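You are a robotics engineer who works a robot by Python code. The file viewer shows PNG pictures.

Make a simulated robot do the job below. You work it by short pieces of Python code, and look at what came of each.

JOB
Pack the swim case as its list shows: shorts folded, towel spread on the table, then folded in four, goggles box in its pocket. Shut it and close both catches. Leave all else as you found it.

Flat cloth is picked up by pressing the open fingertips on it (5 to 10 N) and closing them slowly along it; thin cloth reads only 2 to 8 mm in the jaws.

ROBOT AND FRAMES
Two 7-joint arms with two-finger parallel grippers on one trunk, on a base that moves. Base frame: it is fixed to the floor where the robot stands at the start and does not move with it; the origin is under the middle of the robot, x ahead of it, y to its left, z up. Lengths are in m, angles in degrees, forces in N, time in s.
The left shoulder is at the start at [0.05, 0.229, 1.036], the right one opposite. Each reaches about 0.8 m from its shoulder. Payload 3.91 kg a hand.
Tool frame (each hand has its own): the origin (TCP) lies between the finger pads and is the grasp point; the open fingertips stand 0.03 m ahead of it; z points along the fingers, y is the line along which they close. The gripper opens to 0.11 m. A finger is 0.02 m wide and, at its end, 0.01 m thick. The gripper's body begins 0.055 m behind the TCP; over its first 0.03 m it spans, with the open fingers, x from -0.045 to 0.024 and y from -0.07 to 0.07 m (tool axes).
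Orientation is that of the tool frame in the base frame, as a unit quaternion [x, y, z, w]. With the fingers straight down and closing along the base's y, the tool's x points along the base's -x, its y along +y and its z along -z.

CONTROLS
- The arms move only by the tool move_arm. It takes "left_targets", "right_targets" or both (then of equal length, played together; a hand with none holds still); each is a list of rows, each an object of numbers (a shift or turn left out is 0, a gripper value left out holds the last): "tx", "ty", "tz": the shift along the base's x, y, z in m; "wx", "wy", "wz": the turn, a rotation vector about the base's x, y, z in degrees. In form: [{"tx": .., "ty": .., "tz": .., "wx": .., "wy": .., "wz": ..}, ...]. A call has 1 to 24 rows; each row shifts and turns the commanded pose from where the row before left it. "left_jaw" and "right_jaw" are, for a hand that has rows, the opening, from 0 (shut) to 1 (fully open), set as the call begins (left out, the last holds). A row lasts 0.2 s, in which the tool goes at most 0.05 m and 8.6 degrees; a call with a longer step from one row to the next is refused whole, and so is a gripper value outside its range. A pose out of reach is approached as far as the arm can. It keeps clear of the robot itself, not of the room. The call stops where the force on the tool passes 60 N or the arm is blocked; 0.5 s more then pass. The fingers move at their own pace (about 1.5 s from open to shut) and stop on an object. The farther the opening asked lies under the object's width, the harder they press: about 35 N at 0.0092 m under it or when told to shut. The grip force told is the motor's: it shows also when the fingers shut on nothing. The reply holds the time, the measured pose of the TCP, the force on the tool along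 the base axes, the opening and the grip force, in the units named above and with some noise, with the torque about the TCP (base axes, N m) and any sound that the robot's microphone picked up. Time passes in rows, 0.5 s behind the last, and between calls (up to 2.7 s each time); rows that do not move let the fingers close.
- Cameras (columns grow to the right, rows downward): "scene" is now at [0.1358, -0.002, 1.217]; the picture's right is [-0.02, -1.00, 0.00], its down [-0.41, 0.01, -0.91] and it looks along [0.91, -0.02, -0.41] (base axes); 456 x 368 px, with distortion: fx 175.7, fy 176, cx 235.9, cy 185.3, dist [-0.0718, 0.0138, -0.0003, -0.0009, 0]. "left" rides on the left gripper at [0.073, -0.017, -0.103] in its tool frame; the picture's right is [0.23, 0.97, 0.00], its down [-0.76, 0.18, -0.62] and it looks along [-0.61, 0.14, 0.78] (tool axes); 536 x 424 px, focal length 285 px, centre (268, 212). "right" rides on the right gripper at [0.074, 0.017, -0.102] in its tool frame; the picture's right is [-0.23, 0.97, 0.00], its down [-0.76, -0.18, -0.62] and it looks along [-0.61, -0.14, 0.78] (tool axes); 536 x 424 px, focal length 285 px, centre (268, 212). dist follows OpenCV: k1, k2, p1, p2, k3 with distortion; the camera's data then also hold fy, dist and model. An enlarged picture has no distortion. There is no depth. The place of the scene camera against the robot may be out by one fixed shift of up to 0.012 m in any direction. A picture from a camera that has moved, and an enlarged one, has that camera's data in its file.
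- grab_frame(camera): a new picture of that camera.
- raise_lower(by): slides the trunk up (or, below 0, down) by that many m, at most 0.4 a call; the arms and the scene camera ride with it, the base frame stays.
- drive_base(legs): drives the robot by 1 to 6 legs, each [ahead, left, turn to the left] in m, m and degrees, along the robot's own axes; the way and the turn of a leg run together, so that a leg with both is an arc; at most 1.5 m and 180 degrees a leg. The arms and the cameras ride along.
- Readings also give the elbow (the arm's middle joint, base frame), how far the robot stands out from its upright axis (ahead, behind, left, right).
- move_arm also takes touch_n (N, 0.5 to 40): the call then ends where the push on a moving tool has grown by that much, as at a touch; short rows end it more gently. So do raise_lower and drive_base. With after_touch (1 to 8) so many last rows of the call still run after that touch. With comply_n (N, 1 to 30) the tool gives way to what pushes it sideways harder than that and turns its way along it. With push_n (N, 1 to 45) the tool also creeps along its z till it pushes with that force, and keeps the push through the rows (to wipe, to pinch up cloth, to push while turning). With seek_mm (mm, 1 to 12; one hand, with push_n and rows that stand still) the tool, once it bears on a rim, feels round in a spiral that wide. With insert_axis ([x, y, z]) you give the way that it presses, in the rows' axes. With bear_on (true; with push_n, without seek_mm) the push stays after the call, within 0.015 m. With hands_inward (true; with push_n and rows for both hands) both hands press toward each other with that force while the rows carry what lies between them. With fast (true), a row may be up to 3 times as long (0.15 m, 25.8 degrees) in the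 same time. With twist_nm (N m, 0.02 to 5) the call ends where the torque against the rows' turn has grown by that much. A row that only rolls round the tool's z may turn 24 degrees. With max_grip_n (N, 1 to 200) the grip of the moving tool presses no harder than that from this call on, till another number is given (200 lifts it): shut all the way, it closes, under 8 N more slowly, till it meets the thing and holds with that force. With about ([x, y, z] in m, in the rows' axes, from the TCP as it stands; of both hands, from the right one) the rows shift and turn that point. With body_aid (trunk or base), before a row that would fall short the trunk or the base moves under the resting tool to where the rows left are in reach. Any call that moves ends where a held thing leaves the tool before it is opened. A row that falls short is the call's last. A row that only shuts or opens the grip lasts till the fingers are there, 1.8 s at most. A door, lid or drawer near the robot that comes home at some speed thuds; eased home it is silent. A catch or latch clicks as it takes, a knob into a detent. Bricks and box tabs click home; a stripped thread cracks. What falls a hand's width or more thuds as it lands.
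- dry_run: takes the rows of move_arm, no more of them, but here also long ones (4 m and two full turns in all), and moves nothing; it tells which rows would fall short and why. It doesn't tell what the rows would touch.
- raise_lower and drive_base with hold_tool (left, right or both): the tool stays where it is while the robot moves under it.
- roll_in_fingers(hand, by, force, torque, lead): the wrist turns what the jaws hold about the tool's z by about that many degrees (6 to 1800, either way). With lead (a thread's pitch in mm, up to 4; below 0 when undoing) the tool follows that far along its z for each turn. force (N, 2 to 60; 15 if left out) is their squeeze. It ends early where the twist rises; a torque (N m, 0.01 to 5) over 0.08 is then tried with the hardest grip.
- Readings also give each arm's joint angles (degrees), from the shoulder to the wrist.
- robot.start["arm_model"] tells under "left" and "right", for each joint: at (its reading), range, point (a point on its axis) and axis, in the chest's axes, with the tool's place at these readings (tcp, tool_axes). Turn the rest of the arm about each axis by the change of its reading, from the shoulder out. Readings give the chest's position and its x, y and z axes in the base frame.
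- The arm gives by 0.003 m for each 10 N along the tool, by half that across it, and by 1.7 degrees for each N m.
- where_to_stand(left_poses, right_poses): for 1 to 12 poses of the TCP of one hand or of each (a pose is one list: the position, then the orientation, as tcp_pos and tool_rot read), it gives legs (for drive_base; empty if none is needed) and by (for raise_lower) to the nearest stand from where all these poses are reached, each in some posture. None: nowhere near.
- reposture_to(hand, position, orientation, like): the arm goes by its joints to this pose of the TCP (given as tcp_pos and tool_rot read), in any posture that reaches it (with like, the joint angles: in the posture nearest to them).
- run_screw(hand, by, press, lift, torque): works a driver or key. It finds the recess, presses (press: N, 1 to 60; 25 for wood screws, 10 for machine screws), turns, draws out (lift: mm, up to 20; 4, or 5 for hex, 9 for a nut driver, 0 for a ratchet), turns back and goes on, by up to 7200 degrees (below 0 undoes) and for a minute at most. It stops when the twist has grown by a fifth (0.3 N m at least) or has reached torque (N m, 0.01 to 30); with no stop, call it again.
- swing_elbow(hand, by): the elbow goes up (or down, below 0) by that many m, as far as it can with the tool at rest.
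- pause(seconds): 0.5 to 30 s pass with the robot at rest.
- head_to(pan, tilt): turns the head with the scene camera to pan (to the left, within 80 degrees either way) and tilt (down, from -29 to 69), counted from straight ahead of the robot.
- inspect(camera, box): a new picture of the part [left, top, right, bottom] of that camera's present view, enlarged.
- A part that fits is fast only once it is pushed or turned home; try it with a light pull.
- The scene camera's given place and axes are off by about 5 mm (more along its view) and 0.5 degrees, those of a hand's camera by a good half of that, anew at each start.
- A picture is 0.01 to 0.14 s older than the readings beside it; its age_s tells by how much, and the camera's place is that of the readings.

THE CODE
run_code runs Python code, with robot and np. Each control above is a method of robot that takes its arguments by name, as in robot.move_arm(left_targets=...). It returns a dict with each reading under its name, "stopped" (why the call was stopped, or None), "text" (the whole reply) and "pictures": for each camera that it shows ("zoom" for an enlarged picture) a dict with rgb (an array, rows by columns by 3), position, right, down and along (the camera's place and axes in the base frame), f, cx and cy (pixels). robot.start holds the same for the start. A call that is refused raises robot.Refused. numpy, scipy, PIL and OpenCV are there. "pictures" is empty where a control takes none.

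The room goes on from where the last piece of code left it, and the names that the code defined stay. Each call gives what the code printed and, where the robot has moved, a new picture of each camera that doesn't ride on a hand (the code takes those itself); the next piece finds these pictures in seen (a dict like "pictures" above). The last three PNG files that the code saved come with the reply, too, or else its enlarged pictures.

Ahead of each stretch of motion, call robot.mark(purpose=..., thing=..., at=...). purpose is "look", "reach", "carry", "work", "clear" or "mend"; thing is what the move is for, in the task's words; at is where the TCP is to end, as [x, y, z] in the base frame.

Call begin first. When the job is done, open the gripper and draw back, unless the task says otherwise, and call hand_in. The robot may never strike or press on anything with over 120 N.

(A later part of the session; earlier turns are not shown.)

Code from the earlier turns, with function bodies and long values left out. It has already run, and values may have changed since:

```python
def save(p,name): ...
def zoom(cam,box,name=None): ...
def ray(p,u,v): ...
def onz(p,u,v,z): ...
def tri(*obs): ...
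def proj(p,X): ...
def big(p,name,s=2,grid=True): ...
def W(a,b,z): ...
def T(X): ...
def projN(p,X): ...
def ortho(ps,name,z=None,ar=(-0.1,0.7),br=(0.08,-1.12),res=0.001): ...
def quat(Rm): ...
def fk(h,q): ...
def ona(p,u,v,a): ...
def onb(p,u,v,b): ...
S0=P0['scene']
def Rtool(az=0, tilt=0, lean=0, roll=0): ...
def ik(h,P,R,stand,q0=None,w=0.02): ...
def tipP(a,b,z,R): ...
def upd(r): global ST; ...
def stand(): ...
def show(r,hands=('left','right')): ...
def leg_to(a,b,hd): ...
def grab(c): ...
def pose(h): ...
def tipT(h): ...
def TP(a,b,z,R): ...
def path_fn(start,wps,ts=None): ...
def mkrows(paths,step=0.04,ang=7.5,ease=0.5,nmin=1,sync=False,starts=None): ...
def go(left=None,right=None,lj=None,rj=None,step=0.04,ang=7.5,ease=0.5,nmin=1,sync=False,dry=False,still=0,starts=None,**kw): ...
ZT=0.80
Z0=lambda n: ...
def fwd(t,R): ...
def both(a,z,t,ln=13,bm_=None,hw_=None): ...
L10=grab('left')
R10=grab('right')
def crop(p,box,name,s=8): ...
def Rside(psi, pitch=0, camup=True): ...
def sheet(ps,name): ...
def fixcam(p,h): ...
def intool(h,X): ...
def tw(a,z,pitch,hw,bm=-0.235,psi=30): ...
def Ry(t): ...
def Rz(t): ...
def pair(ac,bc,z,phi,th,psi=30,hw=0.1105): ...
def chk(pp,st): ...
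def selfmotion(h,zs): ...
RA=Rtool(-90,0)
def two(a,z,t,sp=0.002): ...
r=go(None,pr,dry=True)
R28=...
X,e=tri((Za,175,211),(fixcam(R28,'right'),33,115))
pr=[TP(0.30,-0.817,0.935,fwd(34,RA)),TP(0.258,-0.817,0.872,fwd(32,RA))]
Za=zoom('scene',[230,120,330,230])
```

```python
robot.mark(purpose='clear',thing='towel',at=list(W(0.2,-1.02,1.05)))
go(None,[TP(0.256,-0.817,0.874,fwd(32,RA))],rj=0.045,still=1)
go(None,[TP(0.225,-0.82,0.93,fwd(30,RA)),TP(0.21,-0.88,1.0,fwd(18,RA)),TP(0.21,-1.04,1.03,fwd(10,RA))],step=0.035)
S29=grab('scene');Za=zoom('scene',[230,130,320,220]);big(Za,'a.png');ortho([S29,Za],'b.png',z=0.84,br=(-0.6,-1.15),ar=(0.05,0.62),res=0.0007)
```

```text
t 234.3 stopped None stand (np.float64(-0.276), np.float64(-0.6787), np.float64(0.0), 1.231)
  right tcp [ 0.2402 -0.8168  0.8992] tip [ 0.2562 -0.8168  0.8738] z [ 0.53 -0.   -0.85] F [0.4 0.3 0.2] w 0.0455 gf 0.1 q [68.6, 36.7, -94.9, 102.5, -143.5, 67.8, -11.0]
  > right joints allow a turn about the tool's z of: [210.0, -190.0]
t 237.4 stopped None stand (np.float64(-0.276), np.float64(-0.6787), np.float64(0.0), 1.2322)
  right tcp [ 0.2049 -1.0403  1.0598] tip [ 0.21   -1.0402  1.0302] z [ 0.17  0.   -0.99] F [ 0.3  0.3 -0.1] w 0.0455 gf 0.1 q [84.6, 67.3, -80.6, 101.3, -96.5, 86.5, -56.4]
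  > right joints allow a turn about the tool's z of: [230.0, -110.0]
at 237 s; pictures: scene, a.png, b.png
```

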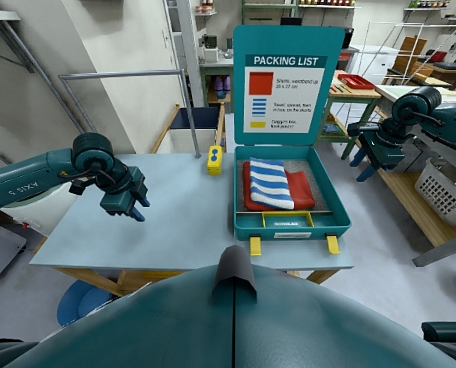

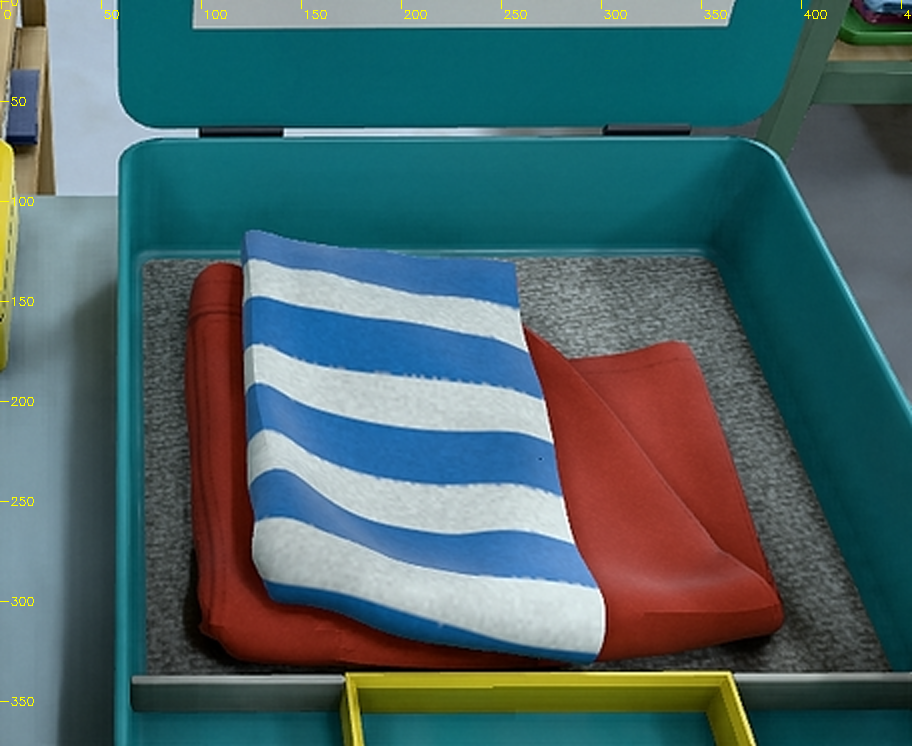

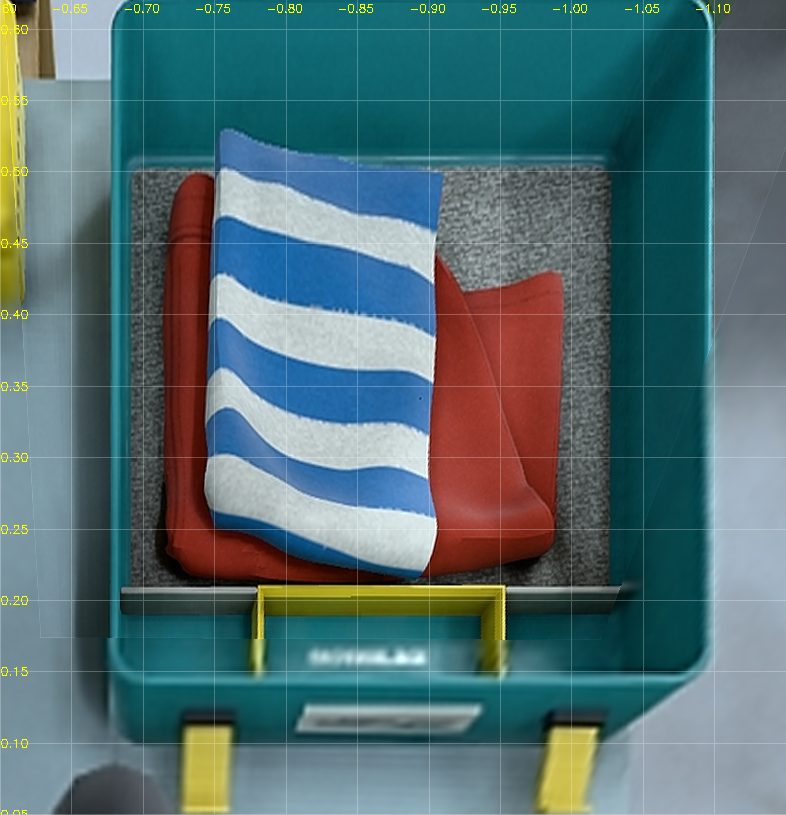

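```python
Zl=zoom('scene',[225,0,355,60]);big(Zl,'a.png')
Zc1=zoom('scene',[240,225,285,265]);Zc2=zoom('scene',[310,222,355,262]);sheet([Zc1,Zc2],'b.png')
crop(S0,(255,72,325,100),'c.png',12)
```

```text
at 237 s; pictures: a.png, b.png, c.png
```

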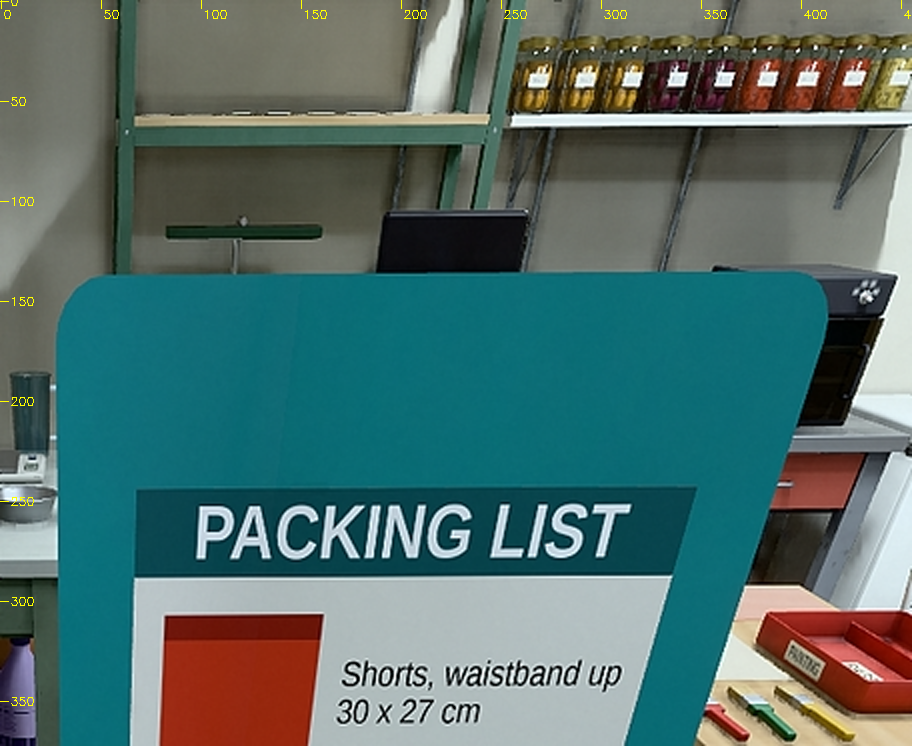

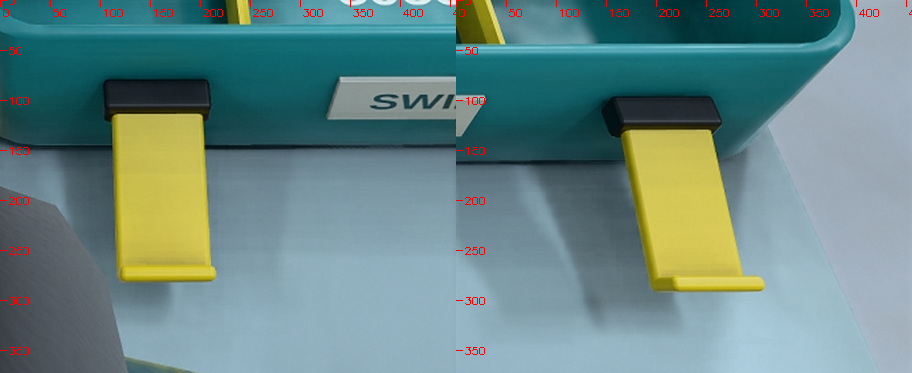

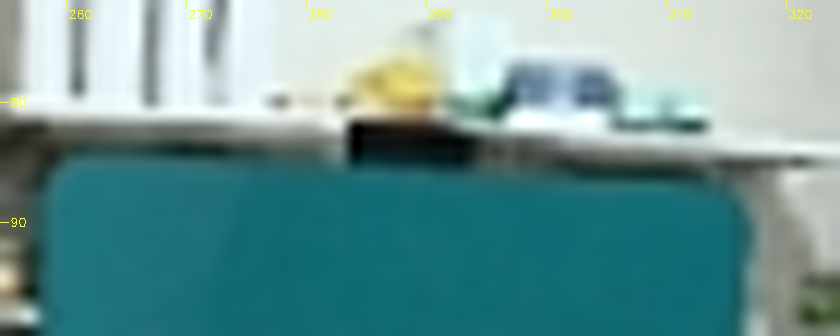

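```python
S30=grab('scene'); L30=grab('left'); R30=grab('right')
big(S30,'s30.png'); big(L30,'l30.png'); big(R30,'r30.png')
print(stand(), tipT('left'), tipT('right'))
```

```text
(np.float64(-0.276), np.float64(-0.6787), np.float64(0.0), 1.2322) [ 0.1085 -0.4216  0.9699] [ 0.21   -1.0402  1.0302]
at 237 s; pictures: s30.png, l30.png, r30.png
```

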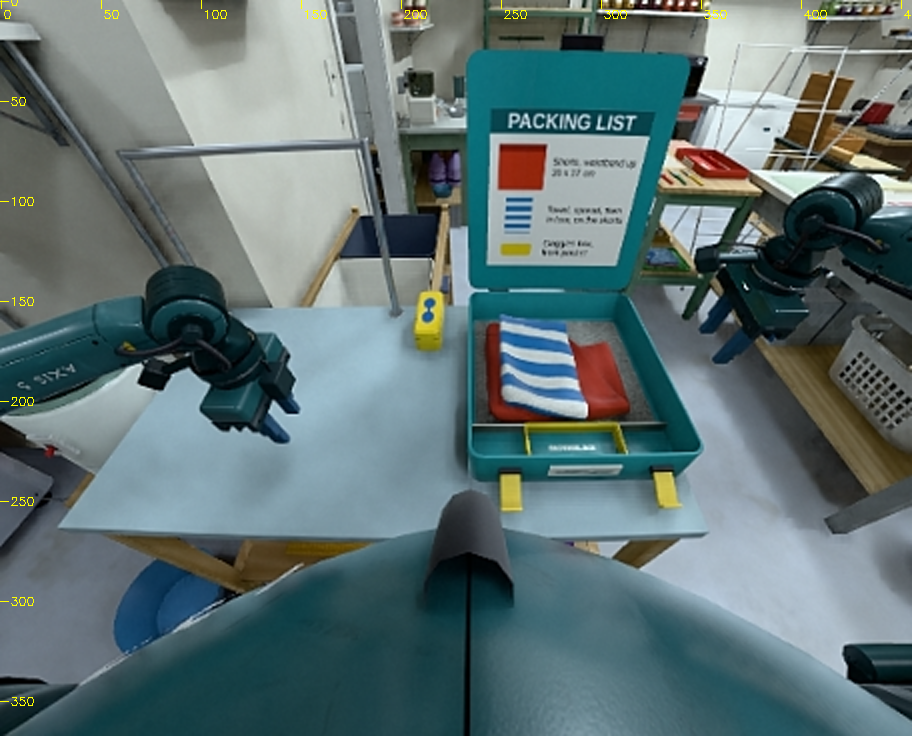

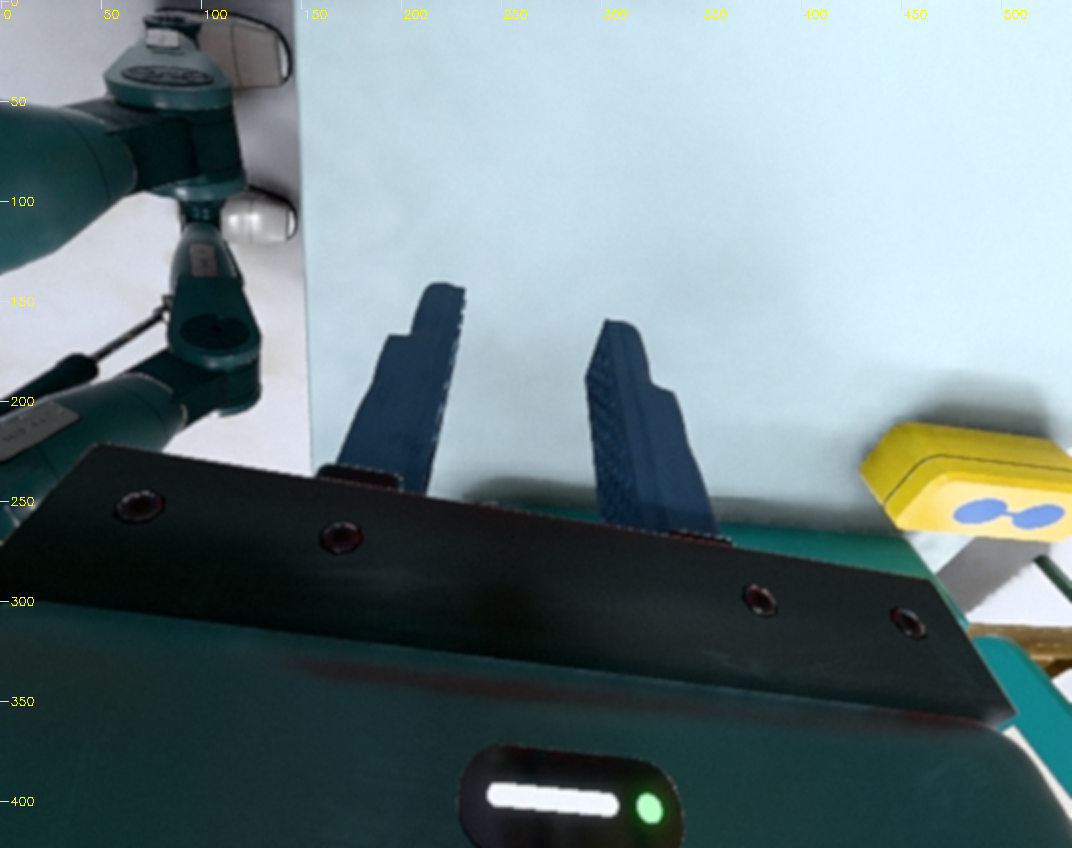

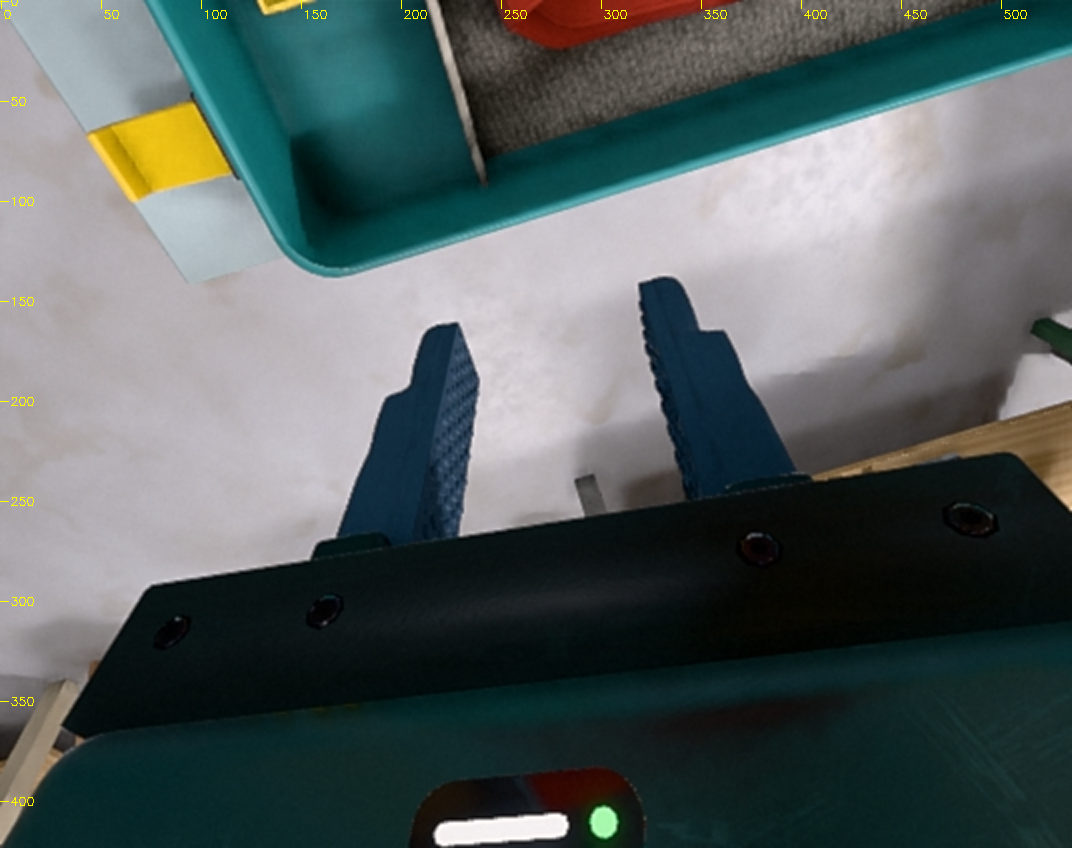

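```python
Z1=zoom('scene',[235,45,335,140]); big(Z1,'z1.png',2)
Z2=zoom('scene',[185,135,255,190]); big(Z2,'z2.png',2)
Z3=zoom('scene',[225,140,360,265]); big(Z3,'z3.png',2)
print(Z1['rgb'].shape,Z2['rgb'].shape,Z3['rgb'].shape)
```

```text
(373, 456, 3) (373, 456, 3) (373, 456, 3)
at 237 s; pictures: z1.png, z2.png, z3.png
```

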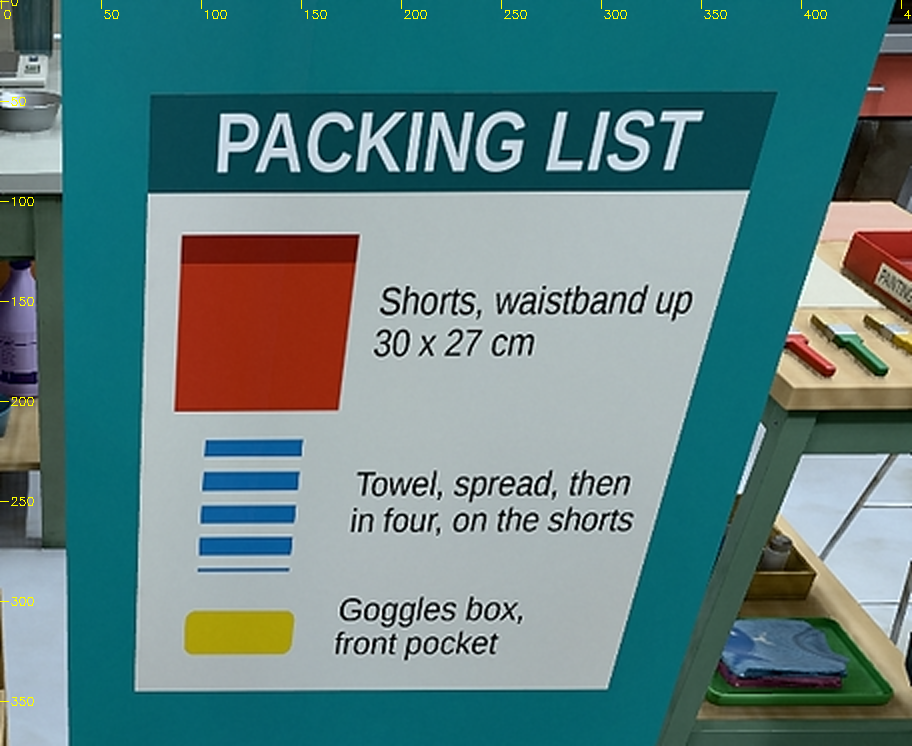

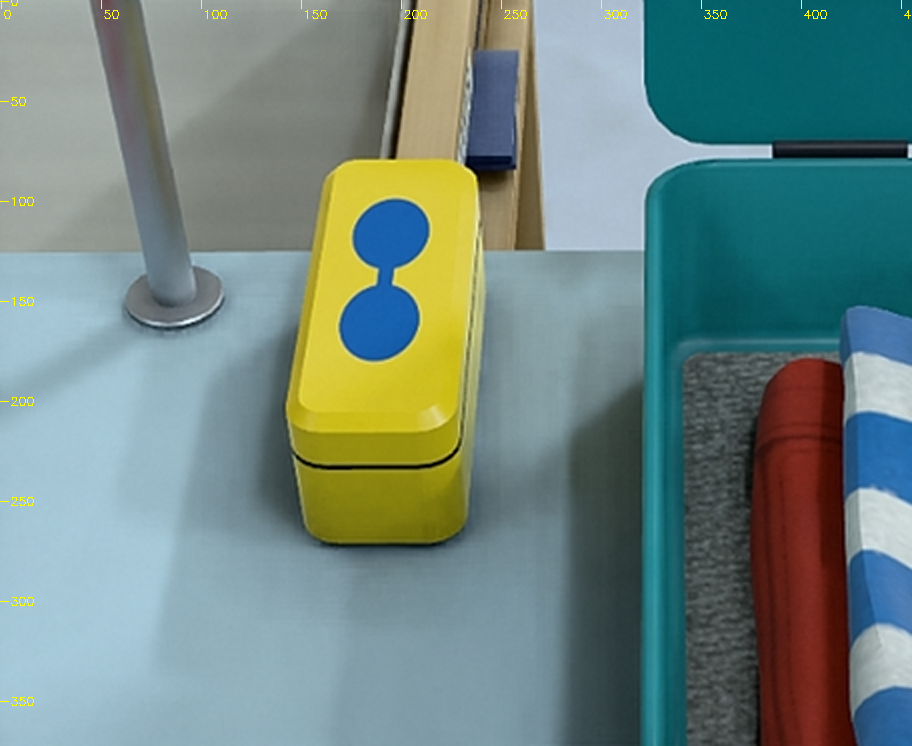

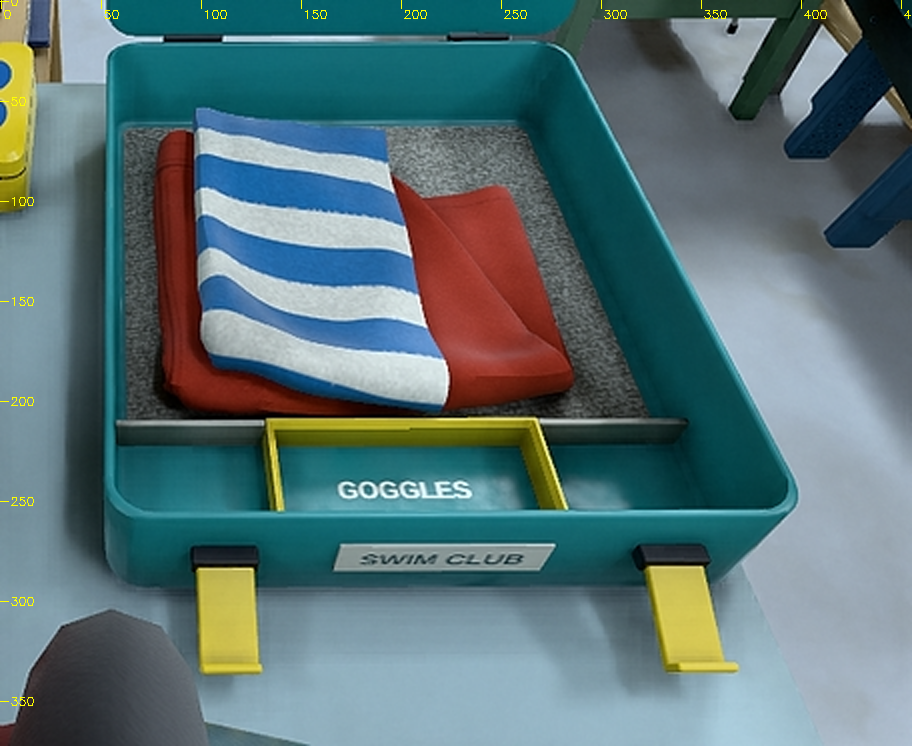

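```python
print(ZT)
print('bottom front',T(onz(Z2,193,272,0.80)), 'BL',T(onz(Z2,153,262,0.80)),'BR',T(onz(Z2,233,260,0.80)))
a0=T(onz(Z2,193,272,0.80))[0]
for nm,(u,v) in dict(seam=(190,233),topch=(188,216),top=(188,207)).items(): print(nm,ona(Z2,u,v,a0))
for z in (0.855,0.86,0.865):
    print(z,[T(onz(Z2,u,v,z)).round(3) for u,v in ((188,207),(200,80),(195,116),(189,161))])
Zl2=zoom('left',[420,190,536,290]); big(Zl2,'zl2.png',2)
```

```text
0.8
bottom front [ 0.4418 -0.5839  0.8   ] BL [ 0.4525 -0.5537  0.8   ] BR [ 0.4544 -0.6123  0.8   ]
seam [ 0.4418 -0.5852  0.838 ]
topch [ 0.4418 -0.5853  0.8538]
top [ 0.4418 -0.586   0.862 ]
0.855 [array([ 0.45 , -0.585,  0.855]), array([ 0.603, -0.581,  0.855]), array([ 0.556, -0.581,  0.855]), array([ 0.501, -0.581,  0.855])]
0.86 [array([ 0.444, -0.586,  0.86 ]), array([ 0.596, -0.582,  0.86 ]), array([ 0.549, -0.582,  0.86 ]), array([ 0.495, -0.582,  0.86 ])]
0.865 [array([ 0.438, -0.587,  0.865]), array([ 0.588, -0.583,  0.865]), array([ 0.542, -0.583,  0.865]), array([ 0.488, -0.583,  0.865])]
at 237 s; pictures: zl2.png
```

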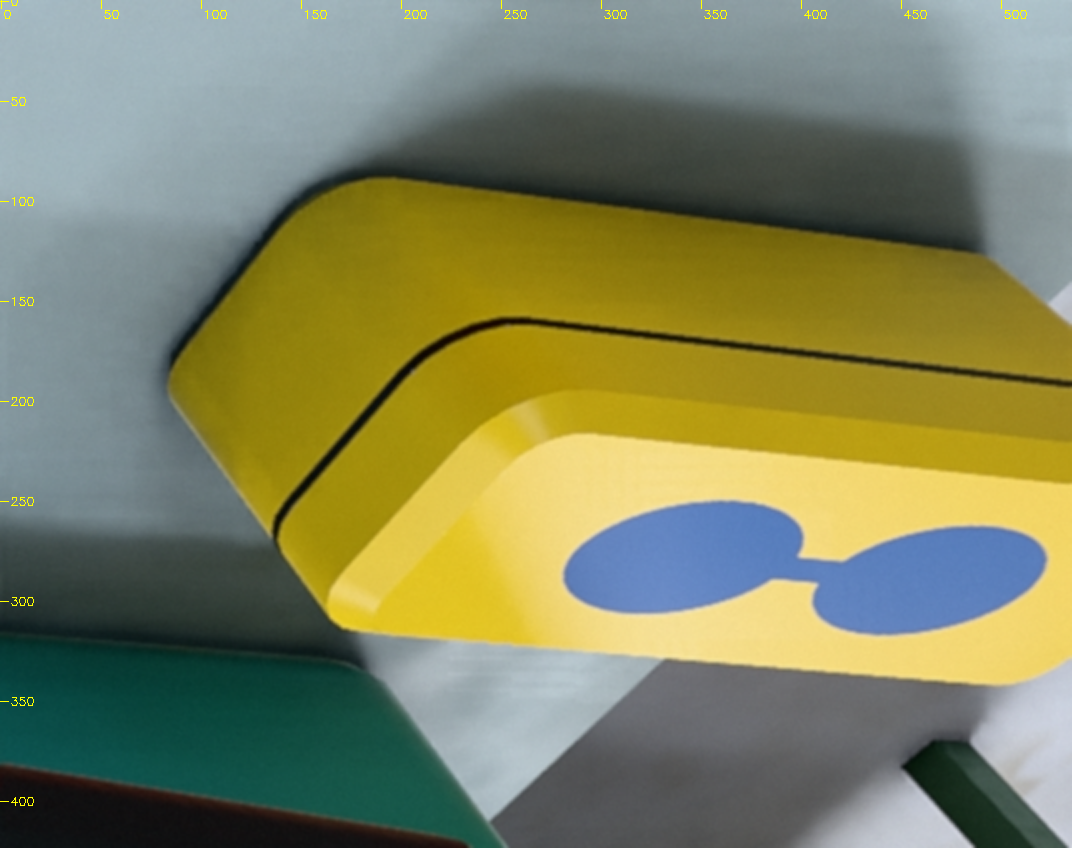

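```python
Zf=fixcam(Zl2,'left')
for (a,b) in (((189,161),(341,278)),((195,116),(465,290))):
    X,e=tri((Z2,*a),(Zf,*b));print(T(X),e)
for z in (0.858,0.862):
    print([T(onz(Zf,u,v,z)).round(3) for u,v in ((341,278),(465,290))])
print('bottom',[T(onz(Zf,u,v,0.80)).round(3) for u,v in ((88,182),(140,110),(200,90),(480,126))])
q0=ST['left_joint angles']
st=stand()
for zc in (1.232,1.15,1.08):
  for hd in (0,-15,-25):
    for tilt in (20,30,40):
        R=Rtool(0,tilt,0,180)
        q,e,ea,el,wr=ik('left',tipP(0.505,-0.575,0.84,R),R,(st[0],st[1],hd,zc),[60,40,-60,60,-60,40,57])
        if e<0.002: print(zc,hd,tilt,q,e,ea,el)
```

```text
[ 0.5014 -0.5816  0.8485] [0.005, 0.005]
[ 0.5575 -0.5818  0.8478] [0.0049, 0.0049]
[array([ 0.477, -0.57 ,  0.858]), array([ 0.529, -0.57 ,  0.858])]
[array([ 0.47 , -0.567,  0.862]), array([ 0.521, -0.566,  0.862])]
bottom [array([ 0.426, -0.588,  0.8  ]), array([ 0.424, -0.553,  0.8  ]), array([ 0.441, -0.542,  0.8  ]), array([ 0.564, -0.541,  0.8  ])]
1.232 -15 30 [  72.   14.  -97.   21. -101.   42.   31.] 0.0 0.0 [ 0.34  0.29 -0.1 ]
1.232 -15 40 [  70.   23.  -96.   40. -127.   37.   57.] 0.0 0.0 [ 0.32  0.33 -0.1 ]
1.232 -25 20 [ 72.  31. -93.  31. -98.  53.  30.] 0.0 0.0 [ 0.31  0.37 -0.09]
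1.232 -25 30 [  70.   39.  -92.   49. -116.   46.   49.] 0.0 0.0 [ 0.29  0.41 -0.09]
1.232 -25 40 [  62.   43.  -84.   59. -139.   43.   65.] 0.0 0.0 [ 0.26  0.43 -0.11]
1.15 -15 30 [  80.   24.  -96.   41. -108.   52.   40.] 0.0 0.0 [ 0.34  0.34 -0.05]
1.15 -15 40 [  76.   31.  -92.   55. -128.   48.   56.] 0.0 0.0 [ 0.32  0.37 -0.07]
1.15 -25 20 [  80.   38.  -91.   45. -102.   62.   36.] 0.0 0.0 [ 0.3   0.41 -0.05]
1.15 -25 30 [  76.   45.  -88.   60. -117.   56.   49.] 0.0 0.0 [ 0.28  0.43 -0.06]
1.15 -25 40 [  69.   49.  -82.   70. -135.   53.   61.] 0.0 0.0 [ 0.26  0.45 -0.07]
1.08 0 40 [  85.   -2.  -99.   21. -104.   46.   32.] 0.0 0.0 [ 0.36  0.2  -0.03]
1.08 -15 20 [ 87.  15. -93.  19. -94.  68.  21.] 0.0 0.0 [ 0.35  0.29 -0.02]
1.08 -15 30 [  87.   28.  -94.   47. -108.   60.   41.] 0.0 0.0 [ 0.33  0.35 -0.02]
1.08 -15 40 [  83.   34.  -91.   61. -125.   56.   54.] 0.0 0.0 [ 0.32  0.38 -0.03]
1.08 -25 20 [  86.   41.  -89.   50. -103.   70.   36.] 0.0 0.0 [ 0.3   0.42 -0.02]
1.08 -25 30 [  82.   48.  -86.   64. -115.   65.   47.] 0.0 0.0 [ 0.27  0.44 -0.03]
1.08 -25 40 [  76.   52.  -81.   75. -131.   61.   57.] 0.0 0.0 [ 0.25  0.46 -0.05]
at 237 s; pictures: none, as the robot has not moved
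```

```python
Z4=zoom('scene',[255,200,320,240]); big(Z4,'z4.png',2)
big(R10,'r10.png'); big(L10,'l10.png')
```

```text
at 237 s; pictures: z4.png, r10.png, l10.png
```

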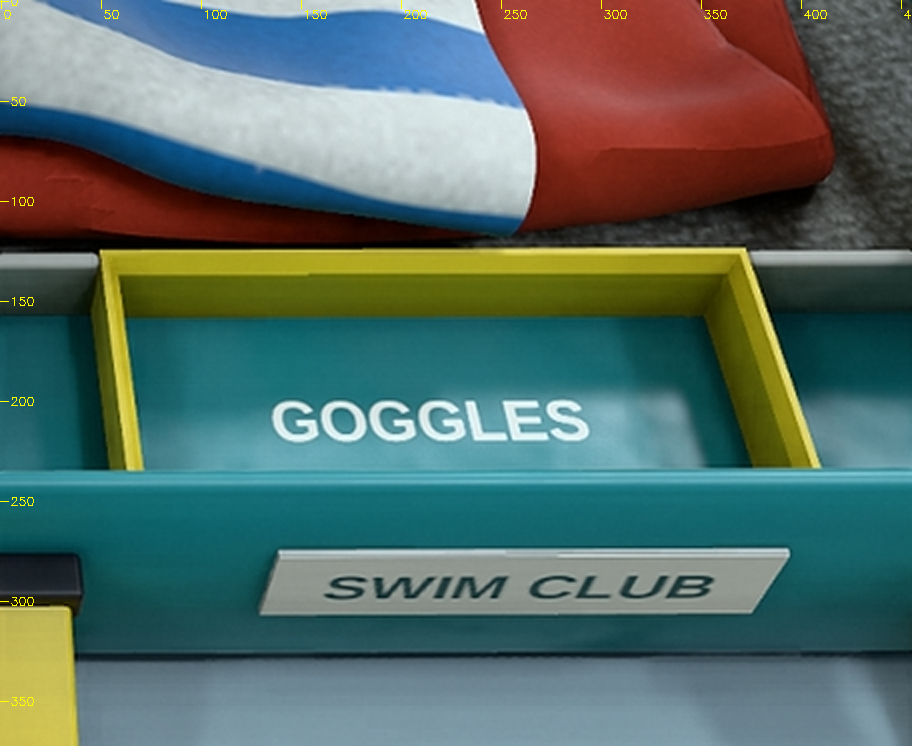

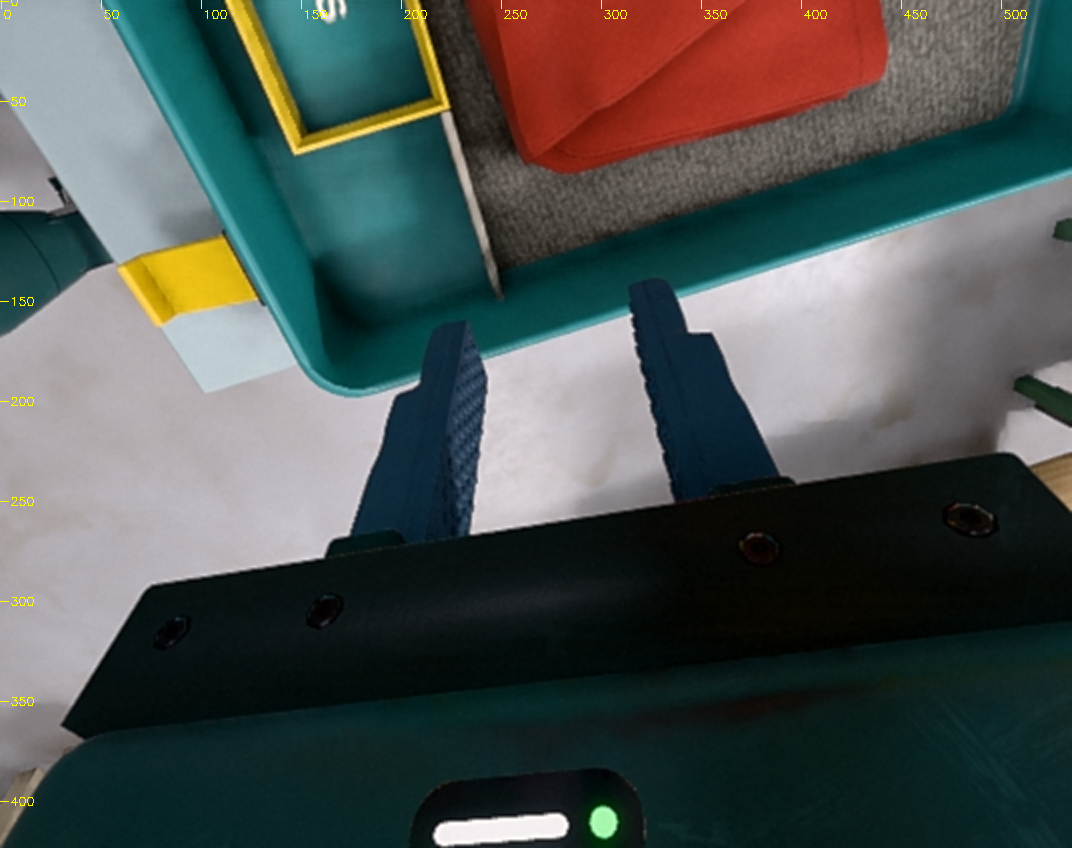

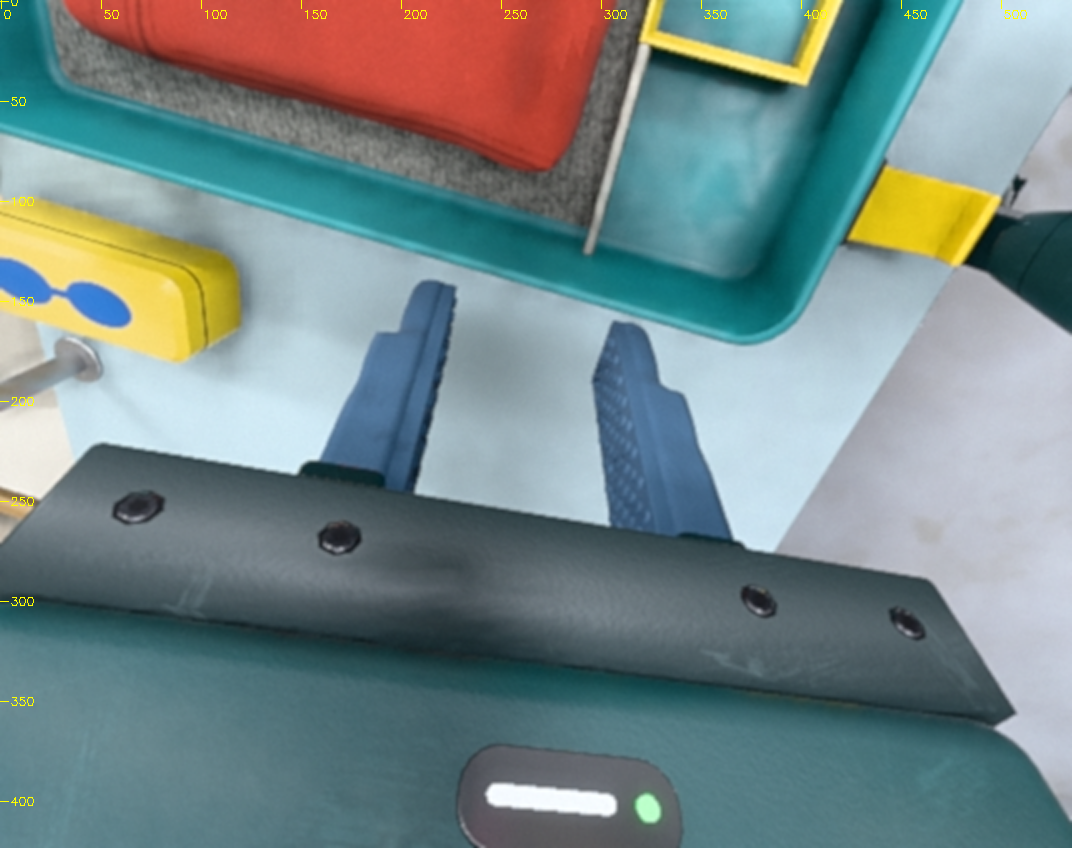

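```python
print('floor',[T(onz(Z4,u,v,0.807)).round(4) for u,v in ((63,158),(352,158),(375,232))])
af=T(onz(Z4,200,158,0.807))[0]
print('ch',[ona(Z4,u,v,af).round(4) for u,v in ((59,137),(363,137))], [ona(Z4,u,v,af+0.004).round(4) for u,v in ((50,124),(372,124))])
Lf=fixcam(L10,'left');Rf=fixcam(R10,'right')
for z in (0.833,0.84):
    print(z,'L',[T(onz(Lf,u,v,z)).round(4) for u,v in ((321,22),(403,42))],'R',[T(onz(Rf,u,v,z)).round(4) for u,v in ((147,77),(225,54))])
print(tri((Lf,321,22),(Z4,50,124)), T(tri((Lf,321,22),(Z4,50,124))[0]))
print(T(tri((Rf,225,54),(Z4,372,124))[0]))
X,e=tri((Lf,50,153),(Zf,341,278));print('dot L-L',T(X),e)
ortho([Lf],'oL.png',z=0.835,ar=(0.05,0.3),br=(-0.68,-0.9),res=0.0003)
ortho([Rf],'oR.png',z=0.835,ar=(0.05,0.3),br=(-0.83,-1.06),res=0.0003)
```

```text
floor [array([ 0.2109, -0.7916,  0.807 ]), array([ 0.2103, -0.9522,  0.807 ]), array([ 0.1644, -0.9516,  0.807 ])]
ch [array([ 0.2106, -0.7869,  0.8281]), array([ 0.2106, -0.9523,  0.8272])] [array([ 0.2146, -0.7817,  0.8346]), array([ 0.2146, -0.9564,  0.8337])]
0.833 L [array([ 0.2076, -0.7752,  0.833 ]), array([ 0.1341, -0.7767,  0.833 ])] R [array([ 0.1336, -0.9533,  0.833 ]), array([ 0.2099, -0.9529,  0.833 ])]
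0.84 L [array([ 0.2073, -0.7749,  0.84  ]), array([ 0.1355, -0.7764,  0.84  ])] R [array([ 0.135, -0.953,  0.84 ]), array([ 0.2096, -0.9526,  0.84  ])]
(array([ 0.8635, -0.3305,  0.8472]), [0.0024, 0.0024]) [ 0.2065 -0.777   0.8472]
[ 0.2095 -0.9526  0.8413]
dot L-L [ 0.4856 -0.5746  0.8539] [0.0012, 0.0012]
at 237 s; pictures: oL.png, oR.png
```

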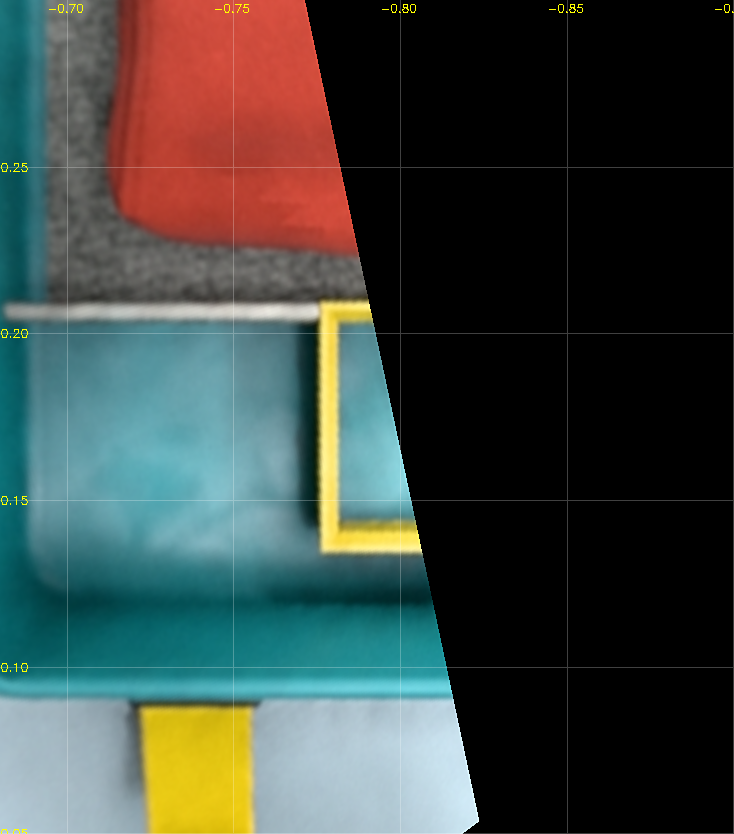

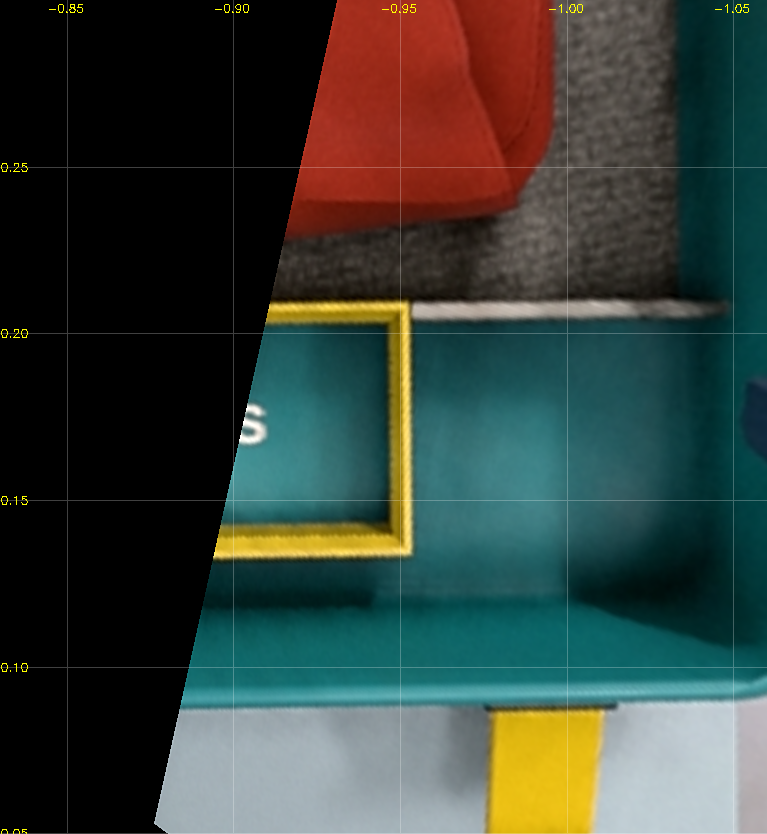

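```python
Z5=zoom('scene',[270,5,315,42]); big(Z5,'z5.png',2)
for st in ((-0.272,-0.78,-20,1.232),(-0.272,-0.80,-25,1.232),(-0.272,-0.76,-25,1.232),(-0.272,-0.80,-20,1.232)):
    print(st)
    q=[72,31,-93,31,-98,53,30]
    for nm,p,R in (('box',(0.50,-0.572,0.84),Rtool(0,22,0,180)),('up',(0.45,-0.572,0.97),Rtool(0,22,0,180)),('mid',(0.3,-0.7,0.97),Rtool(-45,22,0,180)),('pocket',(0.172,-0.864,0.847),Rtool(-90,22,0,180)),
                   ('pre',(0.4,-0.86,1.3),Rtool(0,80,0,180)),('tab',(0.58,-0.86,1.35),Rtool(0,90,0,180)),('45',(0.235,-0.86,1.21),Rtool(0,70,0,180)),('shut',(0.095,-0.86,0.885),Rtool(0,35,0,180))):
        q,e,ea,el,wr=ik('left',tipP(*p,R),R,st,q);print('  ',nm,q,e,ea,el,wr)
```

```text
(-0.272, -0.78, -20, 1.232)
   box [ 71.  37. -91.  34. -96.  49.  22.] 0.0 0.0 [ 0.3   0.4  -0.09] [ 0.58  0.43 -0.19]
   up [  84.   56.  -91.   72. -105.   65.   40.] 0.0 0.0 [ 0.24  0.48 -0.02] [ 0.53  0.41 -0.06]
   mid [  83.   63.  -92.  106. -103.   62.   21.] 0.0 0.0 [ 0.21  0.5  -0.02] [ 0.44  0.31 -0.06]
   pocket [  71.   38. -100.  101. -108.   51.   -3.] 0.0 0.0 [ 0.29  0.41 -0.09] [ 0.42  0.15 -0.18]
   pre [  99.   26.  -83.   94. -161.   91.   79.] 0.0 0.0 [0.33 0.35 0.05] [0.46 0.08 0.11]
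   tab [ 104.   10.  -97.   38. -161.   49.   79.] 0.0 0.0 [0.35 0.26 0.07] [0.62 0.14 0.12]
   45 [ 109.   22.  -97.  122. -138.  112.  109.] 0.0 0.0 [0.33 0.32 0.1 ] [0.31 0.03 0.05]
   shut [  73.   14. -110.  119. -143.  101.  131.] 0.0 0.0 [ 0.34  0.29 -0.1 ] [ 0.25  0.01 -0.17]
(-0.272, -0.8, -25, 1.232)
   box [ 69.  49. -92.  44. -96.  48.  25.] 0.0 0.0 [ 0.25  0.45 -0.08] [ 0.53  0.5  -0.19]
   up [  82.   67.  -89.   77. -105.   65.   39.] 0.0 0.0 [ 0.19  0.51 -0.02] [ 0.48  0.48 -0.06]
   mid [  81.   75.  -90.  111. -103.   61.   19.] 0.0 0.0 [ 0.15  0.52 -0.02] [ 0.4   0.36 -0.06]
   pocket [  69.   49.  -99.  108. -111.   50.   -1.] 0.0 0.0 [ 0.25  0.45 -0.08] [ 0.39  0.2  -0.18]
   pre [  98.   37.  -81.  103. -161.   94.   78.] 0.0 0.0 [0.31 0.4  0.04] [0.44 0.14 0.11]
   tab [ 107.   25. -101.   54. -161.   54.   83.] 0.0 0.0 [0.33 0.34 0.08] [0.6  0.21 0.12]
   45 [ 116.   30. -103.  129. -134.  112.  114.] 0.0 0.0 [0.3  0.37 0.12] [0.3  0.07 0.05]
   shut [  77.   20. -115.  126. -142.  101.  139.] 0.0 0.0 [ 0.34  0.32 -0.08] [ 0.24  0.05 -0.17]
(-0.272, -0.76, -25, 1.232)
   box [ 71.  46. -93.  45. -99.  49.  30.] 0.0 0.0 [ 0.27  0.44 -0.08] [ 0.55  0.46 -0.19]
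   up [  83.   63.  -91.   78. -107.   66.   44.] 0.0 0.0 [ 0.21  0.5  -0.02] [ 0.5   0.44 -0.06]
   mid [  82.   68.  -92.  110. -105.   63.   25.] 0.0 0.0 [ 0.18  0.51 -0.02] [ 0.42  0.32 -0.06]
   pocket [  71.   42.  -99.  104. -111.   50.    2.] 0.0 0.0 [ 0.28  0.42 -0.08] [ 0.41  0.17 -0.18]
   pre [ 100.   30.  -83.   96. -161.   94.   80.] 0.0 0.0 [0.32 0.37 0.05] [0.45 0.1  0.11]
   tab [ 105.   16.  -99.   45. -161.   53.   81.] 0.0 0.0 [0.34 0.3  0.08] [0.62 0.18 0.12]
   45 [ 114.   23. -102.  122. -134.  112.  114.] 0.0 0.0 [0.32 0.33 0.12] [0.31 0.04 0.05]
   shut [  77.   14. -113.  119. -139.  100.  137.] 0.0 0.0 [ 0.35  0.29 -0.08] [ 0.26  0.01 -0.17]
(-0.272, -0.8, -20, 1.232)
   box [ 70.  38. -91.  34. -95.  49.  19.] 0.0 0.0 [ 0.29  0.41 -0.09] [ 0.57  0.45 -0.19]
   up [  83.   58.  -90.   72. -105.   65.   37.] 0.0 0.0 [ 0.23  0.48 -0.02] [ 0.52  0.43 -0.06]
   mid [  82.   66.  -91.  107. -102.   62.   18.] 0.0 0.0 [ 0.19  0.51 -0.02] [ 0.43  0.32 -0.06]
   pocket [  70.   42.  -99.  104. -108.   51.   -5.] 0.0 0.0 [ 0.28  0.42 -0.08] [ 0.41  0.17 -0.18]
   pre [  98.   30.  -82.   98. -161.   91.   79.] 0.0 0.0 [0.33 0.37 0.04] [0.45 0.1  0.11]
   tab [ 105.   15.  -98.   44. -161.   50.   80.] 0.0 0.0 [0.35 0.29 0.07] [0.61 0.16 0.12]
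   45 [ 110.   25.  -97.  125. -139.  112.  109.] 0.0 0.0 [0.32 0.34 0.1 ] [0.3  0.05 0.05]
   shut [  73.   17. -111.  123. -145.  102.  131.] 0.0 0.0 [ 0.34  0.3  -0.1 ] [ 0.25  0.03 -0.17]
at 237 s; pictures: z5.png
```

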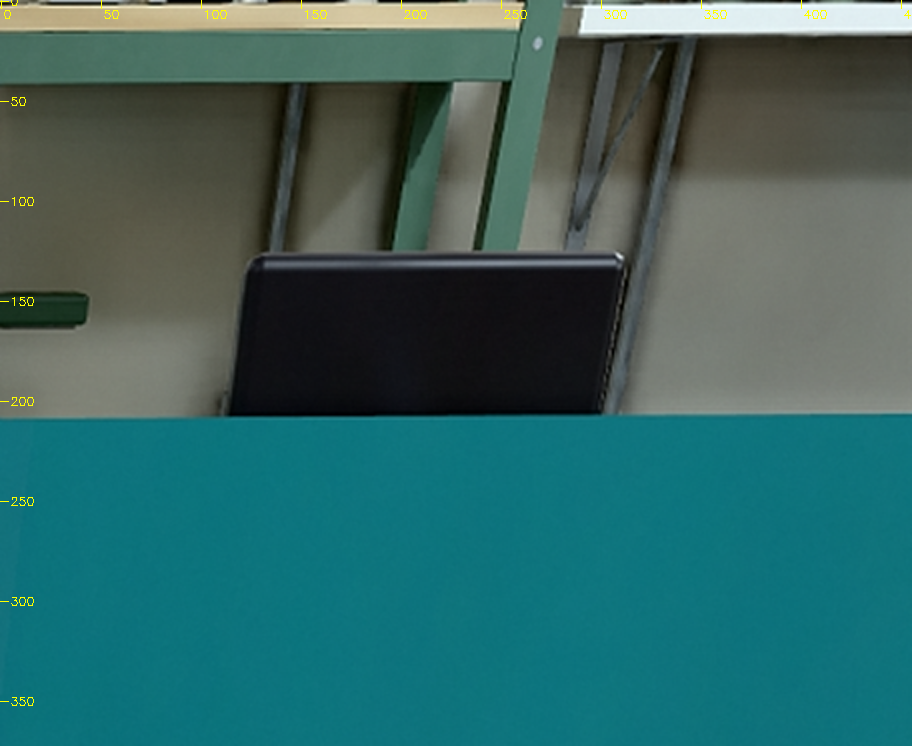

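```python
print(stand(), tipT('left'), tipT('right'))
robot.mark(purpose='reach',thing='goggles box',at=[float(x) for x in W(0.49,-0.572,0.868)])
r=show(robot.drive_base(legs=[leg_to(-0.274,-0.785,-22)]))
S31=grab('scene'); big(S31,'s31.png')
R1=Rtool(0,22,0,180)
go(left=[TP(0.43,-0.575,0.96,R1)],dry=True)
```

```text
(np.float64(-0.276), np.float64(-0.6787), np.float64(0.0), 1.2322) [ 0.1085 -0.4216  0.9699] [ 0.21   -1.0402  1.0302]
t 239.3 stopped None stand (np.float64(-0.2725), np.float64(-0.7849), np.float64(-22.1), 1.2322)
  left tcp [ 0.1777 -0.6886  0.9999] tip [ 0.1802 -0.6896  0.97  ] z [ 0.08 -0.03 -1.  ] F [ 0.4 -0.4  0.5] w 0.0353 gf 0.0 q [66.6, 65.7, -72.2, 124.9, -104.2, 89.6, 147.0]
  right tcp [ 0.0367 -1.2989  1.0597] tip [ 0.0415 -1.3008  1.0301] z [ 0.16 -0.06 -0.99] F [0.  0.1 0. ] w 0.0455 gf 0.1 q [84.6, 67.3, -80.6, 101.5, -96.6, 86.5, -56.3]
dry 12 every row is in reach
at 239 s; pictures: scene, s31.png
```

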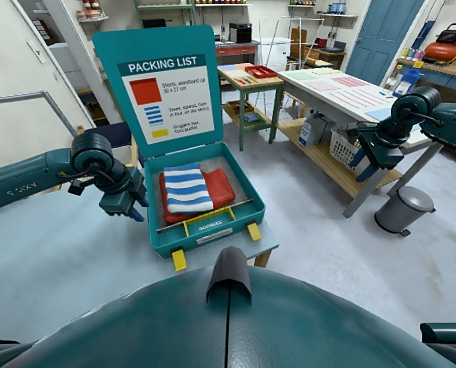

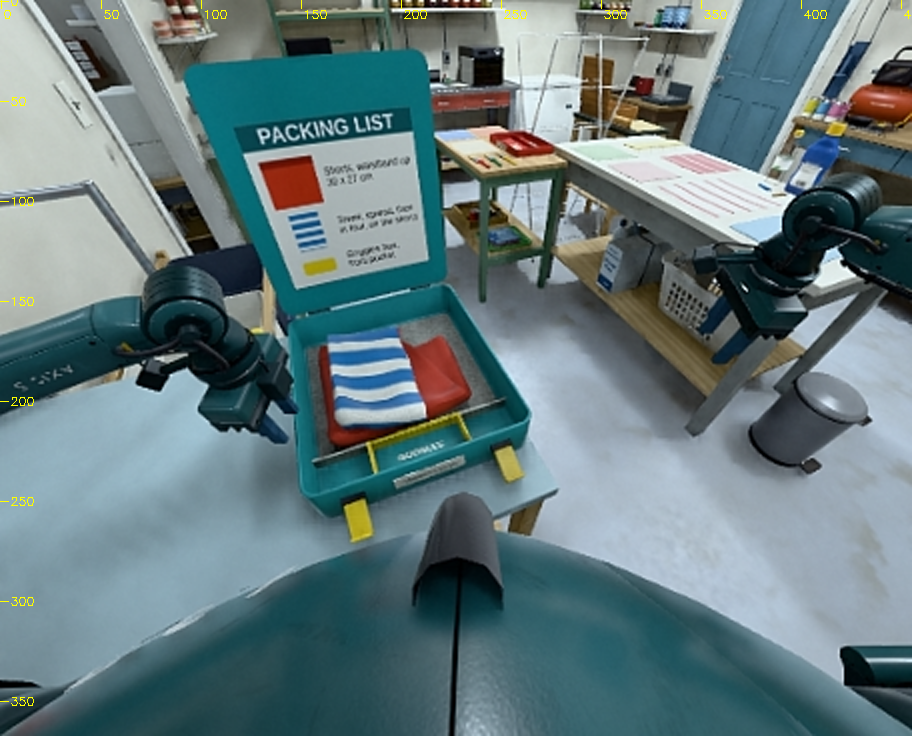

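```python
Z6=zoom('scene',[132,5,177,42]); big(Z6,'z6.png',2)
Z7=zoom('scene',[140,150,275,275]); big(Z7,'z7.png',2)
L31=grab('left'); big(L31,'l31.png')
```

```text
at 239 s; pictures: z6.png, z7.png, l31.png
```

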